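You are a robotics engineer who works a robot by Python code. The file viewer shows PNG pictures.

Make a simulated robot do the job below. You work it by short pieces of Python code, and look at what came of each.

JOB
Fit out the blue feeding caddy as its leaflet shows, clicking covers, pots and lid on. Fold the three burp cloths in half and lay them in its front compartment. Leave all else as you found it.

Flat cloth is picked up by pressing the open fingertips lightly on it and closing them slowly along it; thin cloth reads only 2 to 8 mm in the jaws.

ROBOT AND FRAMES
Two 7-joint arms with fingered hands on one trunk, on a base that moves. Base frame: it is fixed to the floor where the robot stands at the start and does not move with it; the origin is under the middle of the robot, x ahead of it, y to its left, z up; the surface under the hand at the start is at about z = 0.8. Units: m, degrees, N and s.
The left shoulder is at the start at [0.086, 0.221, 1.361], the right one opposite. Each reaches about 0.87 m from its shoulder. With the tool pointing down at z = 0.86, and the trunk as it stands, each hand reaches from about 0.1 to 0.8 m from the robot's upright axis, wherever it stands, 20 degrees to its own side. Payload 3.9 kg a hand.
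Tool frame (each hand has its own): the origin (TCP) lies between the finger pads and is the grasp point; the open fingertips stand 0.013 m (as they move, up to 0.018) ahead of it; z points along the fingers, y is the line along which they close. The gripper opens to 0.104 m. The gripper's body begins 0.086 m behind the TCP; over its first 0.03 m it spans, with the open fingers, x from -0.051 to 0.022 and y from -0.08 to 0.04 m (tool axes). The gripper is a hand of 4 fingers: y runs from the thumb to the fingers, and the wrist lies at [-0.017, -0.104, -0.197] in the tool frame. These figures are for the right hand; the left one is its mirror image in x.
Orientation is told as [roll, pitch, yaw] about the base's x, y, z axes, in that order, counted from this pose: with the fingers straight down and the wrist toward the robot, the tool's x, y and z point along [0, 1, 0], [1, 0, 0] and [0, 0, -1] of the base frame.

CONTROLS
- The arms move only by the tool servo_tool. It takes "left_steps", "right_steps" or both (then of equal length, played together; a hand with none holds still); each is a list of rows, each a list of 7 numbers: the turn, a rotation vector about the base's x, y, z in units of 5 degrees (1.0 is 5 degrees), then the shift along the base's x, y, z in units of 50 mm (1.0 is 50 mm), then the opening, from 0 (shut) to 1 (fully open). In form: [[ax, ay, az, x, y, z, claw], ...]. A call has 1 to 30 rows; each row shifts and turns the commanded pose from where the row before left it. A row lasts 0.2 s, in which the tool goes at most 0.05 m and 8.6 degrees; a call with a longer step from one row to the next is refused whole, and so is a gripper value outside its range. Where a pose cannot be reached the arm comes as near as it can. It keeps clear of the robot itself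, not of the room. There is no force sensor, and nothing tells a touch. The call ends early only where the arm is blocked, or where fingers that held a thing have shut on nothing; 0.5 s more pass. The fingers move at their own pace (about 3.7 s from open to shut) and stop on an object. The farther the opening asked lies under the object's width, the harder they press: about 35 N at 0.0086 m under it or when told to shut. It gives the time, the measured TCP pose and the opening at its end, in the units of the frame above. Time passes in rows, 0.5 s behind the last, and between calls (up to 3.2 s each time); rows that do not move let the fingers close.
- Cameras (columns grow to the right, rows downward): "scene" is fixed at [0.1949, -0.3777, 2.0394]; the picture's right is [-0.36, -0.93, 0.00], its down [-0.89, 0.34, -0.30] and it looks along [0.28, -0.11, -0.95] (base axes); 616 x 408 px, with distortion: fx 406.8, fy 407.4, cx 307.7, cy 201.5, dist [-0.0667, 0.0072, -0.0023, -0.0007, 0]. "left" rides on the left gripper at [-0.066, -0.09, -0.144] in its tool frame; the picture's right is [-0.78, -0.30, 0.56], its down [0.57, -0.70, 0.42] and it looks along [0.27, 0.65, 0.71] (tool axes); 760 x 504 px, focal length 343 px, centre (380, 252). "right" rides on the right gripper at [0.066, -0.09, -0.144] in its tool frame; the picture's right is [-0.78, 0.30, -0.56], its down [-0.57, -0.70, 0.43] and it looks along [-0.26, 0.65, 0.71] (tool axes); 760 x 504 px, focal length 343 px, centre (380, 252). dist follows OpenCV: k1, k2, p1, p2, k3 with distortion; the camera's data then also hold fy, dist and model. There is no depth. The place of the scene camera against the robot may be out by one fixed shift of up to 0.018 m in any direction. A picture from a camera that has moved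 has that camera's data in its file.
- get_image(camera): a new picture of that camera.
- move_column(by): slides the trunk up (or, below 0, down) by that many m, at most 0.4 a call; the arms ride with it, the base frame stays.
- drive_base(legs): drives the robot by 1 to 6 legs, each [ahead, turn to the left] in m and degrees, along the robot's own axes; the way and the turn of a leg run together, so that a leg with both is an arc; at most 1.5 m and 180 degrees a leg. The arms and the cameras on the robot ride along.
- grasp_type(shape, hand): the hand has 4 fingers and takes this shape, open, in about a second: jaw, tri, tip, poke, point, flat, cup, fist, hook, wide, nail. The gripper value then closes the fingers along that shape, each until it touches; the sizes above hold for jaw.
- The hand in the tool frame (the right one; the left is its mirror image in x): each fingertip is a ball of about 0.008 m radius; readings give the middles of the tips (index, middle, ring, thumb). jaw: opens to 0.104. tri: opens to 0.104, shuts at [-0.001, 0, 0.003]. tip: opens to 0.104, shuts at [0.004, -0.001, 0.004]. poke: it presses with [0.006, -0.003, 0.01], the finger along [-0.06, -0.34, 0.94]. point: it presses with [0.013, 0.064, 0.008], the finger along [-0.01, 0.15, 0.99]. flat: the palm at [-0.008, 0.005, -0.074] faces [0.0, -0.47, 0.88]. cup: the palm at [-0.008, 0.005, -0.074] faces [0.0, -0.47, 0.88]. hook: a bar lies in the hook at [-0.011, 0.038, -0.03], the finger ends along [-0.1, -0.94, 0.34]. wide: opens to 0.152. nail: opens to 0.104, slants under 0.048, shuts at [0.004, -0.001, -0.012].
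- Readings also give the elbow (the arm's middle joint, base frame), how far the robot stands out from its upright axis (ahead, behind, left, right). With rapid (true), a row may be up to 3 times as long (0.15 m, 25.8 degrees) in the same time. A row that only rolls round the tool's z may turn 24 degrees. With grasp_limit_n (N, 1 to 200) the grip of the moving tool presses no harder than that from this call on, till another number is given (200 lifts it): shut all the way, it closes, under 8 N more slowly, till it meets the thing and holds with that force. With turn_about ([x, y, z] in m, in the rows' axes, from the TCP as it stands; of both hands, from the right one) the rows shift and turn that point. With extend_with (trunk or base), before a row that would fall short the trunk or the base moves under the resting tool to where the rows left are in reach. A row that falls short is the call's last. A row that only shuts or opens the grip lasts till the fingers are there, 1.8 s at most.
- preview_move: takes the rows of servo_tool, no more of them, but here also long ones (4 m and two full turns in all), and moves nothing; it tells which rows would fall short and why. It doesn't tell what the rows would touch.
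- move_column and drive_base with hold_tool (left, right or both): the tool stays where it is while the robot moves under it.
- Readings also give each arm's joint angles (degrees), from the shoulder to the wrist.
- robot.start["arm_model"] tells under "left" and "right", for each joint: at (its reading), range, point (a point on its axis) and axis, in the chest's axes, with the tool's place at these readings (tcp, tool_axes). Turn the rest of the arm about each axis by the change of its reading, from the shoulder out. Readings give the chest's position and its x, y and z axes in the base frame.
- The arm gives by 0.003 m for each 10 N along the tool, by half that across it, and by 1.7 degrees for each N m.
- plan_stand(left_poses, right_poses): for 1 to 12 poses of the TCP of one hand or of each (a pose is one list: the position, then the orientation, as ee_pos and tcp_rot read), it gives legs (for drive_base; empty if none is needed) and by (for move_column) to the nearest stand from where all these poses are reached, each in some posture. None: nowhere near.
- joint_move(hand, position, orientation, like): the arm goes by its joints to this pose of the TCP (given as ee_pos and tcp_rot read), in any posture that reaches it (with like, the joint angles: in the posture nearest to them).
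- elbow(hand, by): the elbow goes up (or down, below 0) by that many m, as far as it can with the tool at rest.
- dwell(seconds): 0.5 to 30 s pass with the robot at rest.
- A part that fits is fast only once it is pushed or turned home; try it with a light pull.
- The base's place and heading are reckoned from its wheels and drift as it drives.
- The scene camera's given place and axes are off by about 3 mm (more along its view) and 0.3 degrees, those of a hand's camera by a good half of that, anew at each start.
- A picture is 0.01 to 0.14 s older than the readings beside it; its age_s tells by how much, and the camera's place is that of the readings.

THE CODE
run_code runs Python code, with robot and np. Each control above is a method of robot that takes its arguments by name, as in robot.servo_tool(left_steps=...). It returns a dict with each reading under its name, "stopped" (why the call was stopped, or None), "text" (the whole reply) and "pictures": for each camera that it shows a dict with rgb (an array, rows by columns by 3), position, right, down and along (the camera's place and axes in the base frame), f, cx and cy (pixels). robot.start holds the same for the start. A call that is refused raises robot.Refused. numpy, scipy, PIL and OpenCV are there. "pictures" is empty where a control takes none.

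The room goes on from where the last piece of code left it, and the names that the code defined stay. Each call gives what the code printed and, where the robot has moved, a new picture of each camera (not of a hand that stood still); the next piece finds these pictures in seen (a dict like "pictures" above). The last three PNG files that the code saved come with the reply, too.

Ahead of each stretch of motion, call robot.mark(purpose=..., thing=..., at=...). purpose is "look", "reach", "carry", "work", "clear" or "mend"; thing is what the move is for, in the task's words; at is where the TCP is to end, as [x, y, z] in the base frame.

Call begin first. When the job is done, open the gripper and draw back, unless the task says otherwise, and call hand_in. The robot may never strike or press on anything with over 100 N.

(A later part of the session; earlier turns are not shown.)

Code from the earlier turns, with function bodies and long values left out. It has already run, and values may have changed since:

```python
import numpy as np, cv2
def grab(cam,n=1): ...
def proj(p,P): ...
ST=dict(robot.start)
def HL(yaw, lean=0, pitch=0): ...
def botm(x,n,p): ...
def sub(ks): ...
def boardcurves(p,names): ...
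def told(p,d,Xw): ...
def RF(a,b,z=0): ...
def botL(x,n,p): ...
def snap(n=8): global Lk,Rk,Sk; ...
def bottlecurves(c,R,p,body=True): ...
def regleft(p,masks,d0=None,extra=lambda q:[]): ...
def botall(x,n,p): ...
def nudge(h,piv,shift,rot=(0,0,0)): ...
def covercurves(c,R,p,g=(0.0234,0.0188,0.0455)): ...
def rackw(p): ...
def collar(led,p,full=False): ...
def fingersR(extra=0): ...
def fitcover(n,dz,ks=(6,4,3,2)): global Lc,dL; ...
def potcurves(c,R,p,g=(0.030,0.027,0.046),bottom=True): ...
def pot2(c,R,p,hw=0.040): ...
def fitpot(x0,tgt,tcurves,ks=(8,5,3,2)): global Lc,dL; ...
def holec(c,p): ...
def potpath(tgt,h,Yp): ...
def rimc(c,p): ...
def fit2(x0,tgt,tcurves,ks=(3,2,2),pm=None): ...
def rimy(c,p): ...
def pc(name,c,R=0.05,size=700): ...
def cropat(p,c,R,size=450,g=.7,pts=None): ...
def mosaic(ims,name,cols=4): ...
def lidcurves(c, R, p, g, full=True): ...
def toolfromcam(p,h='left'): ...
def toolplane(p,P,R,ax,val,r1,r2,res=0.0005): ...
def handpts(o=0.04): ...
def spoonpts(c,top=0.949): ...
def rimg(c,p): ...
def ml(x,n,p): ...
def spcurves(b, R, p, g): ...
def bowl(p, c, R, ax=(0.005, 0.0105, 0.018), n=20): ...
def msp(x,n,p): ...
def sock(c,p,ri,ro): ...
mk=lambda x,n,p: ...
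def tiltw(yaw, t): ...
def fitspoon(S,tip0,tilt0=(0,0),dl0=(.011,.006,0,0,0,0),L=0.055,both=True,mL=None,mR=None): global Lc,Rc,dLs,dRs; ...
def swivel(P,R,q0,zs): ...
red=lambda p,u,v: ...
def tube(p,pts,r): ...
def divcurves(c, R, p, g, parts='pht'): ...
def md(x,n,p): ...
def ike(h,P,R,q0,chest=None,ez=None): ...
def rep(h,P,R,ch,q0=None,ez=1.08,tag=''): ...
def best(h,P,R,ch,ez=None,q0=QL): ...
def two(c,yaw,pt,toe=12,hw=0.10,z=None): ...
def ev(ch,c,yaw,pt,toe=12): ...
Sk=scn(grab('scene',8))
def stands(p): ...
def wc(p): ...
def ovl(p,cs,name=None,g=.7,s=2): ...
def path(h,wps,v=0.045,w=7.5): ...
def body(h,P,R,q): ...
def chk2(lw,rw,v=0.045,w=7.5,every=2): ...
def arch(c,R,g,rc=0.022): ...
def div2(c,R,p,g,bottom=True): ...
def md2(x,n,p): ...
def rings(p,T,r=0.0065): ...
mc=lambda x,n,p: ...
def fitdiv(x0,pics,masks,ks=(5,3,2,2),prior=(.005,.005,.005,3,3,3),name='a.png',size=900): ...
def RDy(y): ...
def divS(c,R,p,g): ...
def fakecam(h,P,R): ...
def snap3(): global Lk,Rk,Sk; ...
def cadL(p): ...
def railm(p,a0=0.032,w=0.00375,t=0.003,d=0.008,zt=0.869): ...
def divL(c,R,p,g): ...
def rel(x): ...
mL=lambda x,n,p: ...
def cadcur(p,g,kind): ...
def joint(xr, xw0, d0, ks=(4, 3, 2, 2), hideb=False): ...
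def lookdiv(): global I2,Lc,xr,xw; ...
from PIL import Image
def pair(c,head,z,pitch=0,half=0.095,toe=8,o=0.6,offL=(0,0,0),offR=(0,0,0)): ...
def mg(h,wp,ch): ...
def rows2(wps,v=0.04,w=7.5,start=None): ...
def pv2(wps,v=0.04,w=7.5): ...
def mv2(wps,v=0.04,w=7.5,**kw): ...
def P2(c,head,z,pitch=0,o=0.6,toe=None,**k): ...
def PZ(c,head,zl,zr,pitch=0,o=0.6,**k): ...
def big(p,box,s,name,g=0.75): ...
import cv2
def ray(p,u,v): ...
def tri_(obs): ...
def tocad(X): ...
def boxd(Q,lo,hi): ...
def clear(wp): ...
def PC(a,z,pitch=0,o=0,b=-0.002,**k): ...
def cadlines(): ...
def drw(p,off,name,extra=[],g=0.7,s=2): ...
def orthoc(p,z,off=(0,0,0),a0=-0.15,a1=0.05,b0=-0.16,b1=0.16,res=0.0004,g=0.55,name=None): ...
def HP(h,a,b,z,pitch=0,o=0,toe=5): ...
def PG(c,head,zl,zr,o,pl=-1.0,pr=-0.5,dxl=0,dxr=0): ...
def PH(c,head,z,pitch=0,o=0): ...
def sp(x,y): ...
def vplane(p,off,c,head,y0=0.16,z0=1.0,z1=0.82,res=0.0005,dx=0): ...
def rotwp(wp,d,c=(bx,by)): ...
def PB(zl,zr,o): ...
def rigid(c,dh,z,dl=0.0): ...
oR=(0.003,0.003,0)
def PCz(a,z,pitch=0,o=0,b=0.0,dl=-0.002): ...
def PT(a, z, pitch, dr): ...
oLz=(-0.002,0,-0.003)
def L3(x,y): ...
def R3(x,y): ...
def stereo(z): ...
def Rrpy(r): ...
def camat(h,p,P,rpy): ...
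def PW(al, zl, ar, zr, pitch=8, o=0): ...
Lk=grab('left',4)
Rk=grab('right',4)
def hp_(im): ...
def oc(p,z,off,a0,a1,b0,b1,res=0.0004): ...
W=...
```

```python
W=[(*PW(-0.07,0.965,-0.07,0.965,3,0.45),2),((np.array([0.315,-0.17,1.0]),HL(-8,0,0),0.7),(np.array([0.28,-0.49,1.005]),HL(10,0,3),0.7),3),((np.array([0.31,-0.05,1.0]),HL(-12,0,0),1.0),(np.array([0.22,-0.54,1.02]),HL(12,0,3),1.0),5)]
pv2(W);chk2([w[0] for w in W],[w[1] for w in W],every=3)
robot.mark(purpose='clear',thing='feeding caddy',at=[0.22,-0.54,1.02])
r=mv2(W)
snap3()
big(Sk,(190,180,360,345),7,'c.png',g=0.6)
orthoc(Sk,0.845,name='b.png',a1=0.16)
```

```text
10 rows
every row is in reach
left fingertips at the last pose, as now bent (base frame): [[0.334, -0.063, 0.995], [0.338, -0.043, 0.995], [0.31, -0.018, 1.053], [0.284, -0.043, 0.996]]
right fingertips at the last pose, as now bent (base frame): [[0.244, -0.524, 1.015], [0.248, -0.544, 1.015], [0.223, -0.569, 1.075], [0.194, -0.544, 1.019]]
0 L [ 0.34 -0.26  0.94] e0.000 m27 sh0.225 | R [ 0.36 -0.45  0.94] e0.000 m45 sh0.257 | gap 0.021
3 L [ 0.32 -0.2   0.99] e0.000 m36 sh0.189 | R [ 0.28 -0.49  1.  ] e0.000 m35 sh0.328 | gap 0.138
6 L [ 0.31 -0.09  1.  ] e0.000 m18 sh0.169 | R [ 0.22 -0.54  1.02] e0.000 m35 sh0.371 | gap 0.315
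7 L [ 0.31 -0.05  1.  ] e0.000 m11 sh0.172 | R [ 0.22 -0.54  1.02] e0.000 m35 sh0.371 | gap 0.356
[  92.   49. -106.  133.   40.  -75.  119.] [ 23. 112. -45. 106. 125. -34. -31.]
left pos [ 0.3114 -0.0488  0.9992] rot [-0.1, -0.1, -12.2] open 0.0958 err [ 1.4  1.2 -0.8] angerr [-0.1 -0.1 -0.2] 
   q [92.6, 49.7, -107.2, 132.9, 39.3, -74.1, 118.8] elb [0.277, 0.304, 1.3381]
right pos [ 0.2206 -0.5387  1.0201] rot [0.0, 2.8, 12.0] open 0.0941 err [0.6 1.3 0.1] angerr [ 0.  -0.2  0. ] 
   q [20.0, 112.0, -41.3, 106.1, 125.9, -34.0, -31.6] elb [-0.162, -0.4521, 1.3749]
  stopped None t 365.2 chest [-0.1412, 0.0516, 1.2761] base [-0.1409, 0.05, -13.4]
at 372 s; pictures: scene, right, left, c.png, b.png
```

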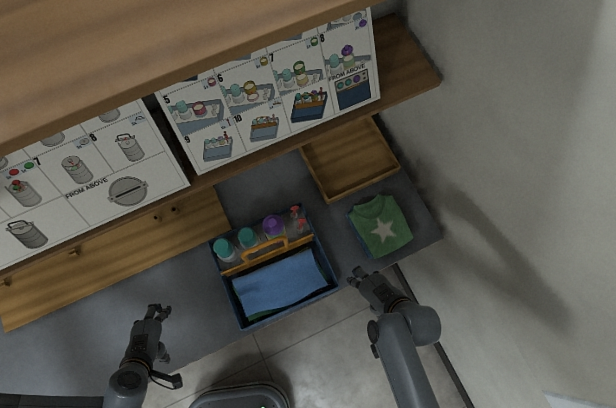

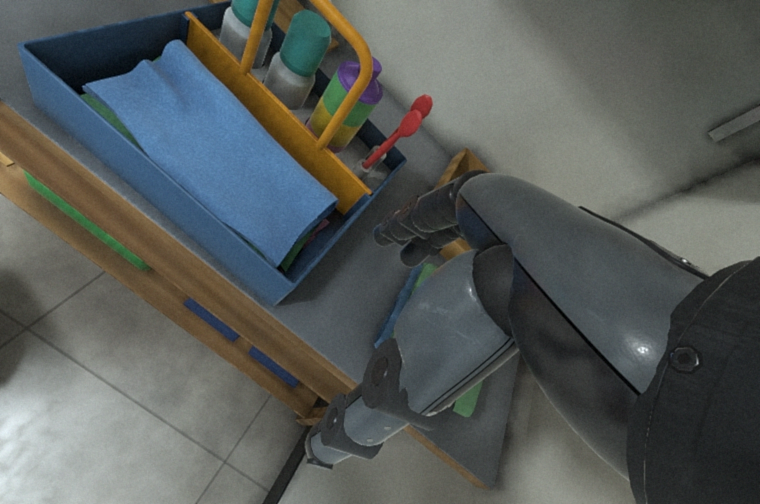

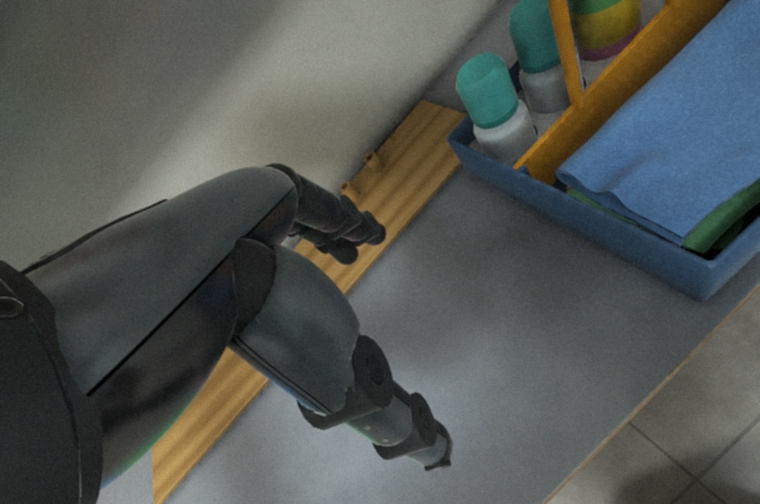

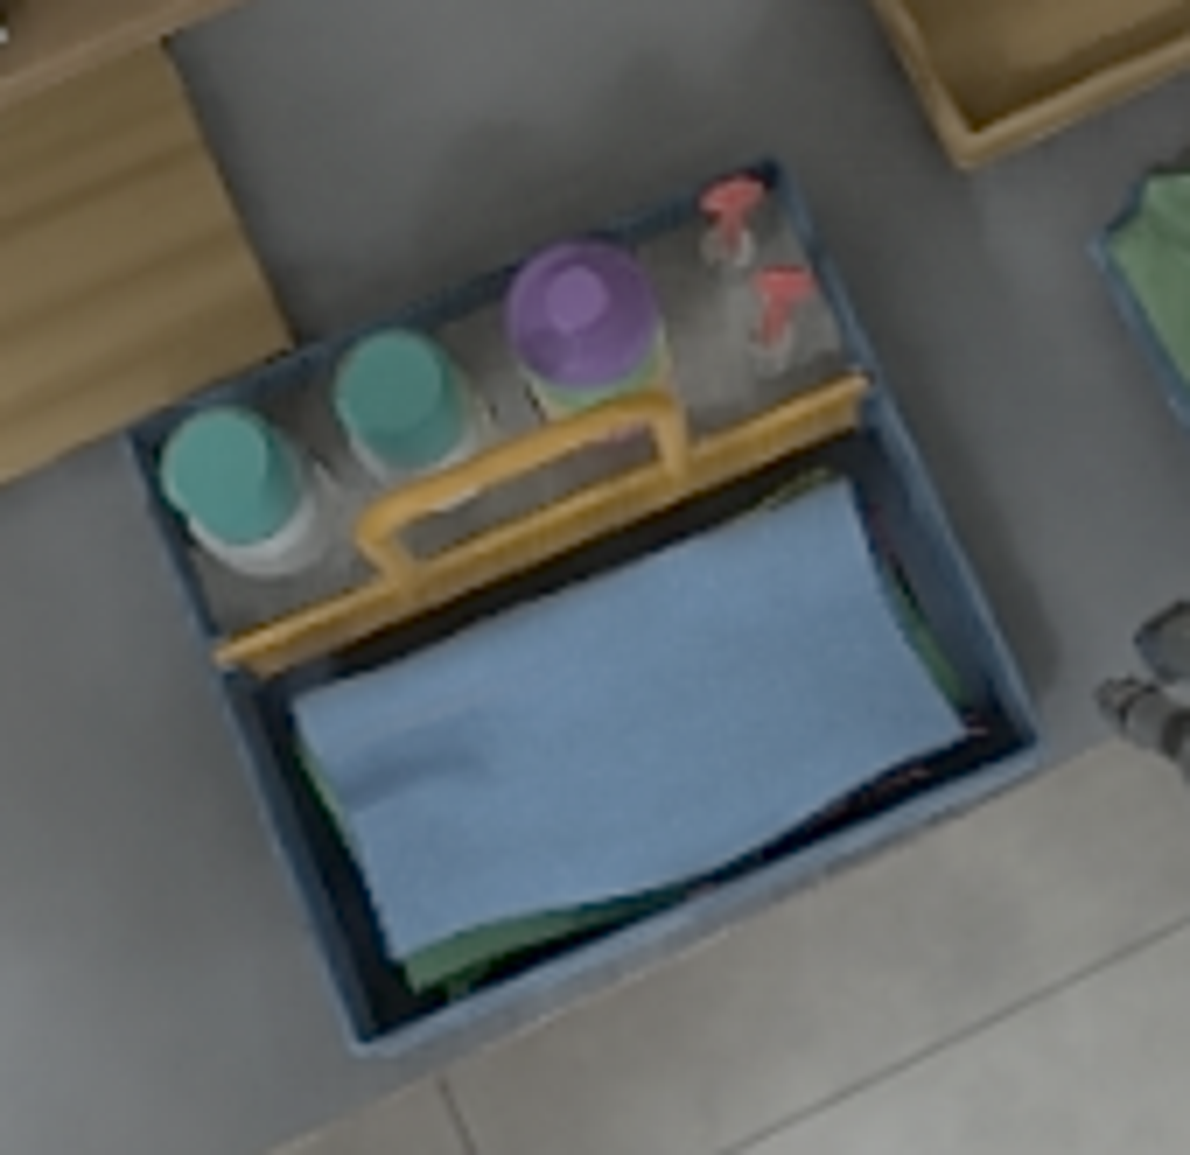

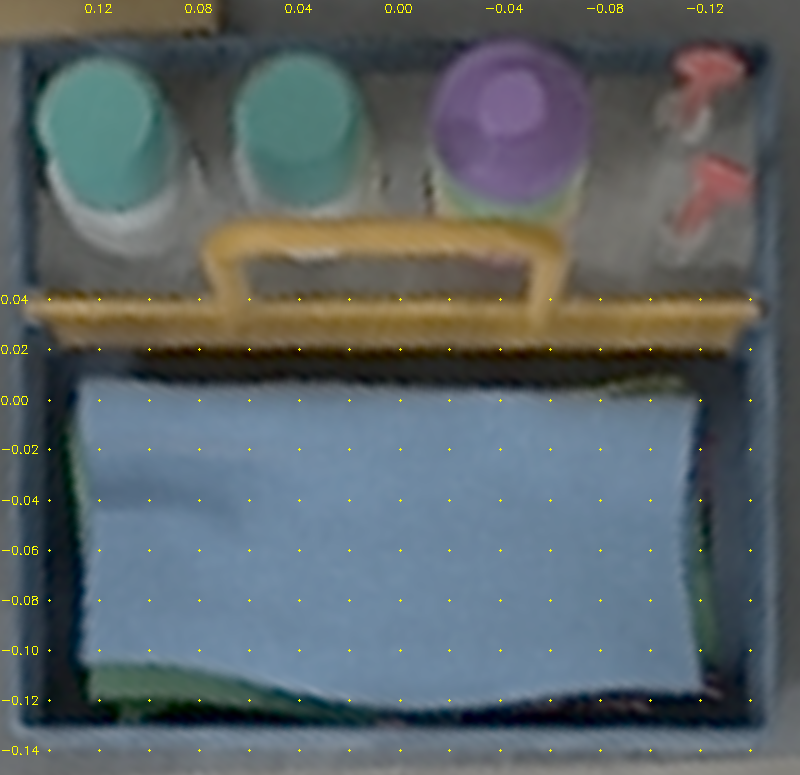

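```python
s0=robot.start['pictures']['scene']['rgb'];s1=Sk['rgb']
Image.fromarray(np.vstack([cv2.resize(s0,None,fx=2,fy=2,interpolation=cv2.INTER_CUBIC),cv2.resize(s1,None,fx=2,fy=2,interpolation=cv2.INTER_CUBIC)])).save('a.png')
Sa=grab('scene',8)
big(Sa,(150,10,390,185),6,'b.png',g=0.7)
Rk=grab('right',4);big(Rk,(0,0,450,400),3,'c.png',g=0.6)
print(ST['left_opening'],ST['right_opening'])
```

```text
0.0958 0.0941
at 376 s; pictures: a.png, b.png, c.png
```

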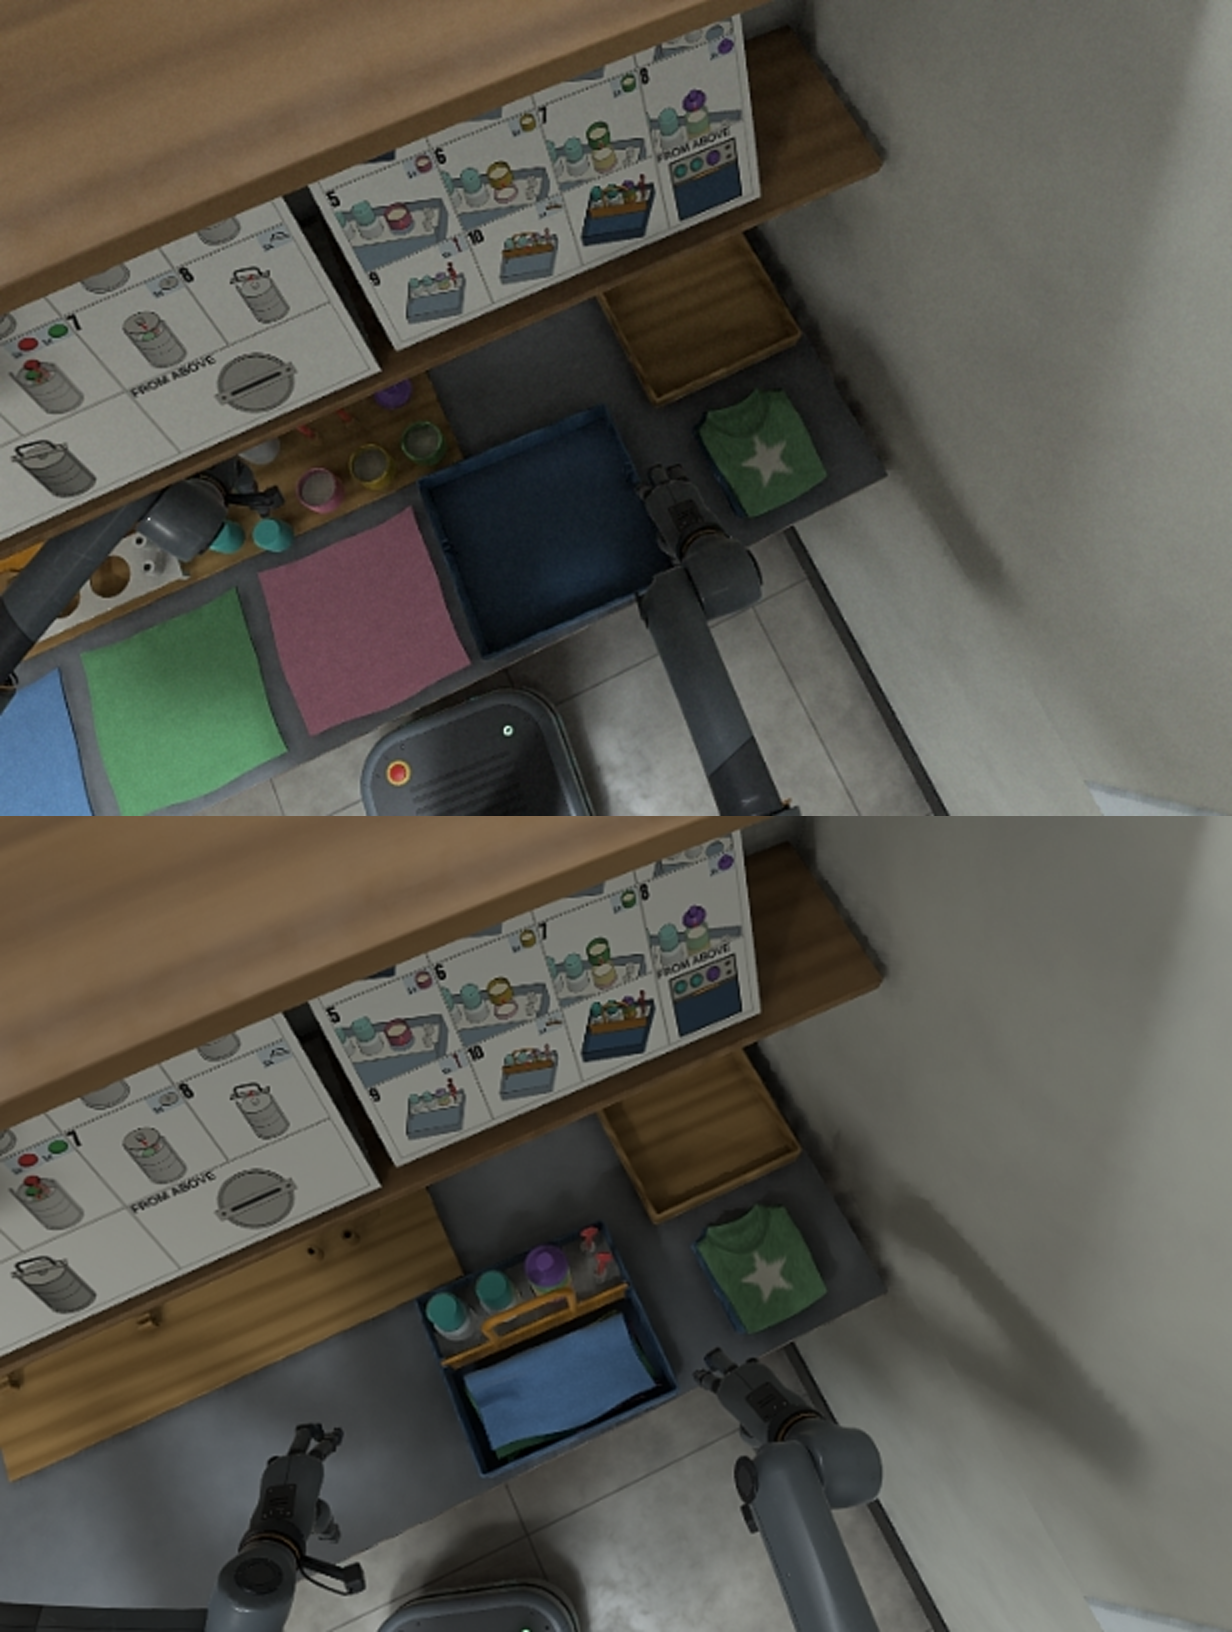

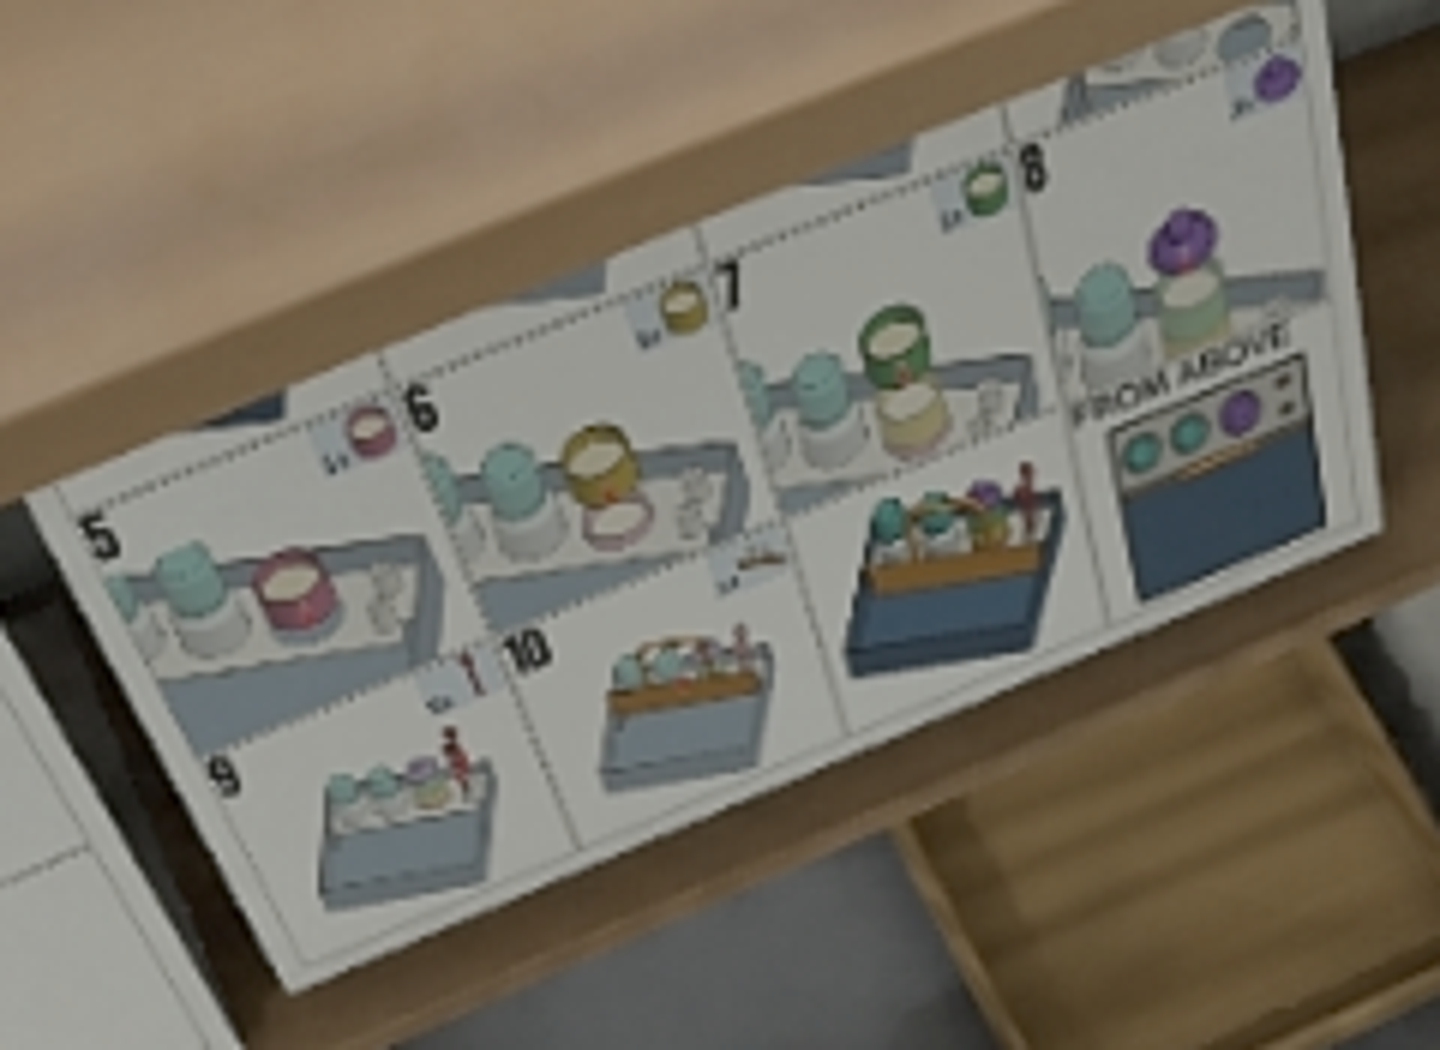

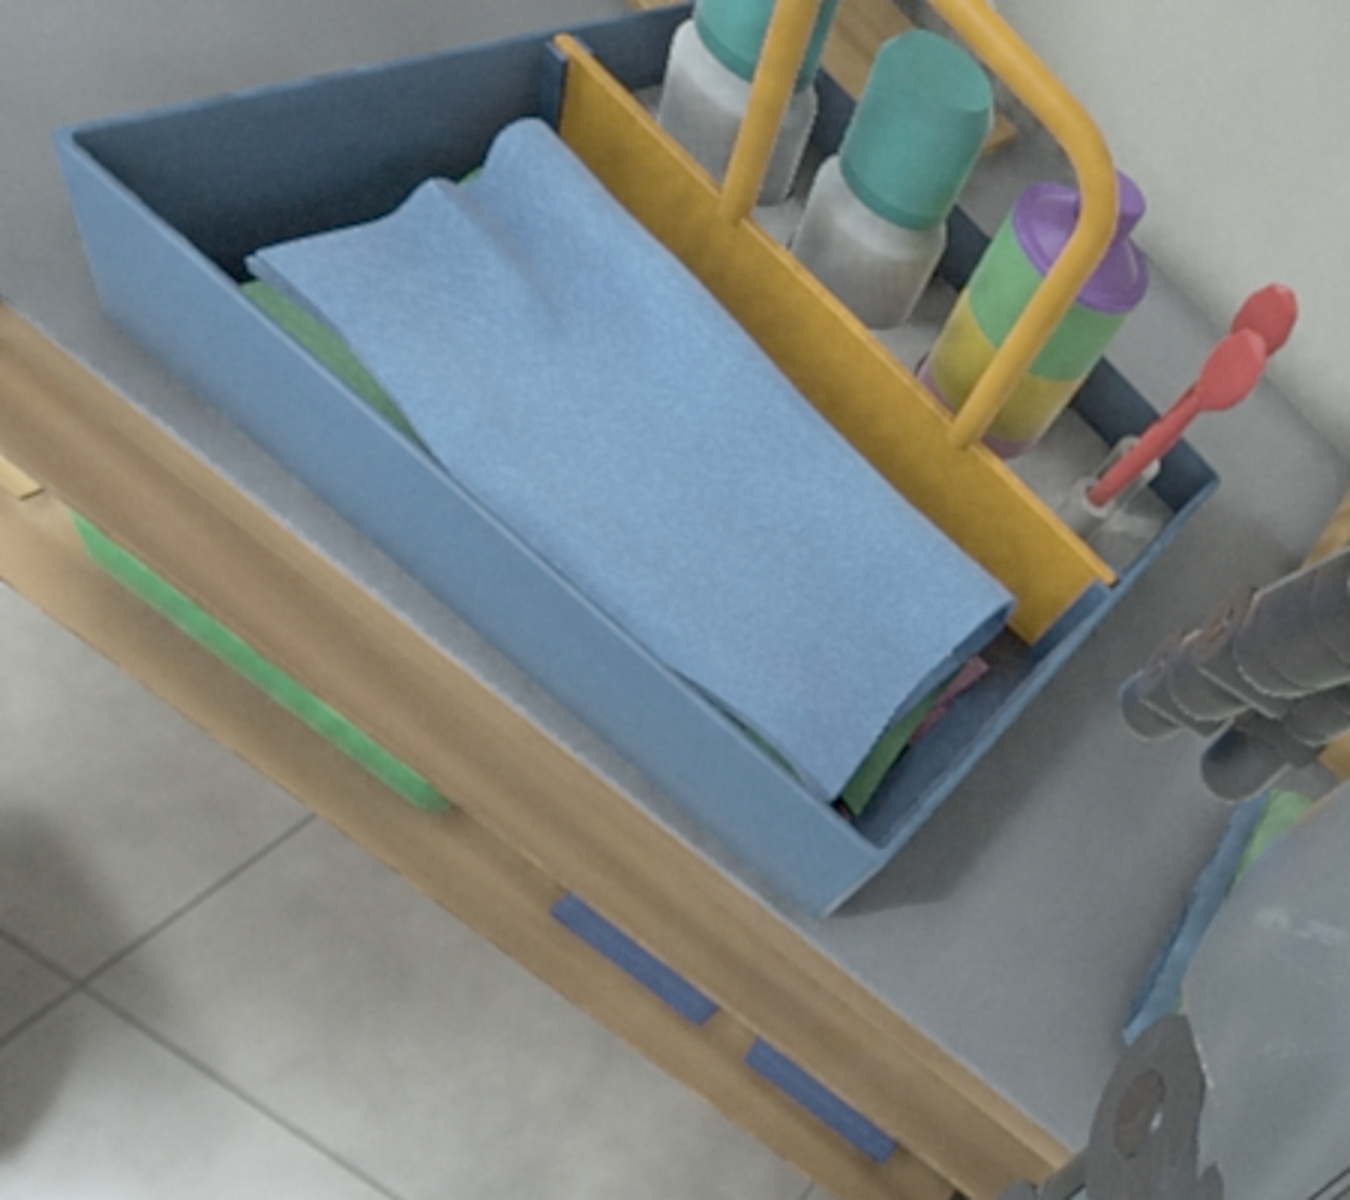

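Request:
hand_in()

```text
Handed in.
```

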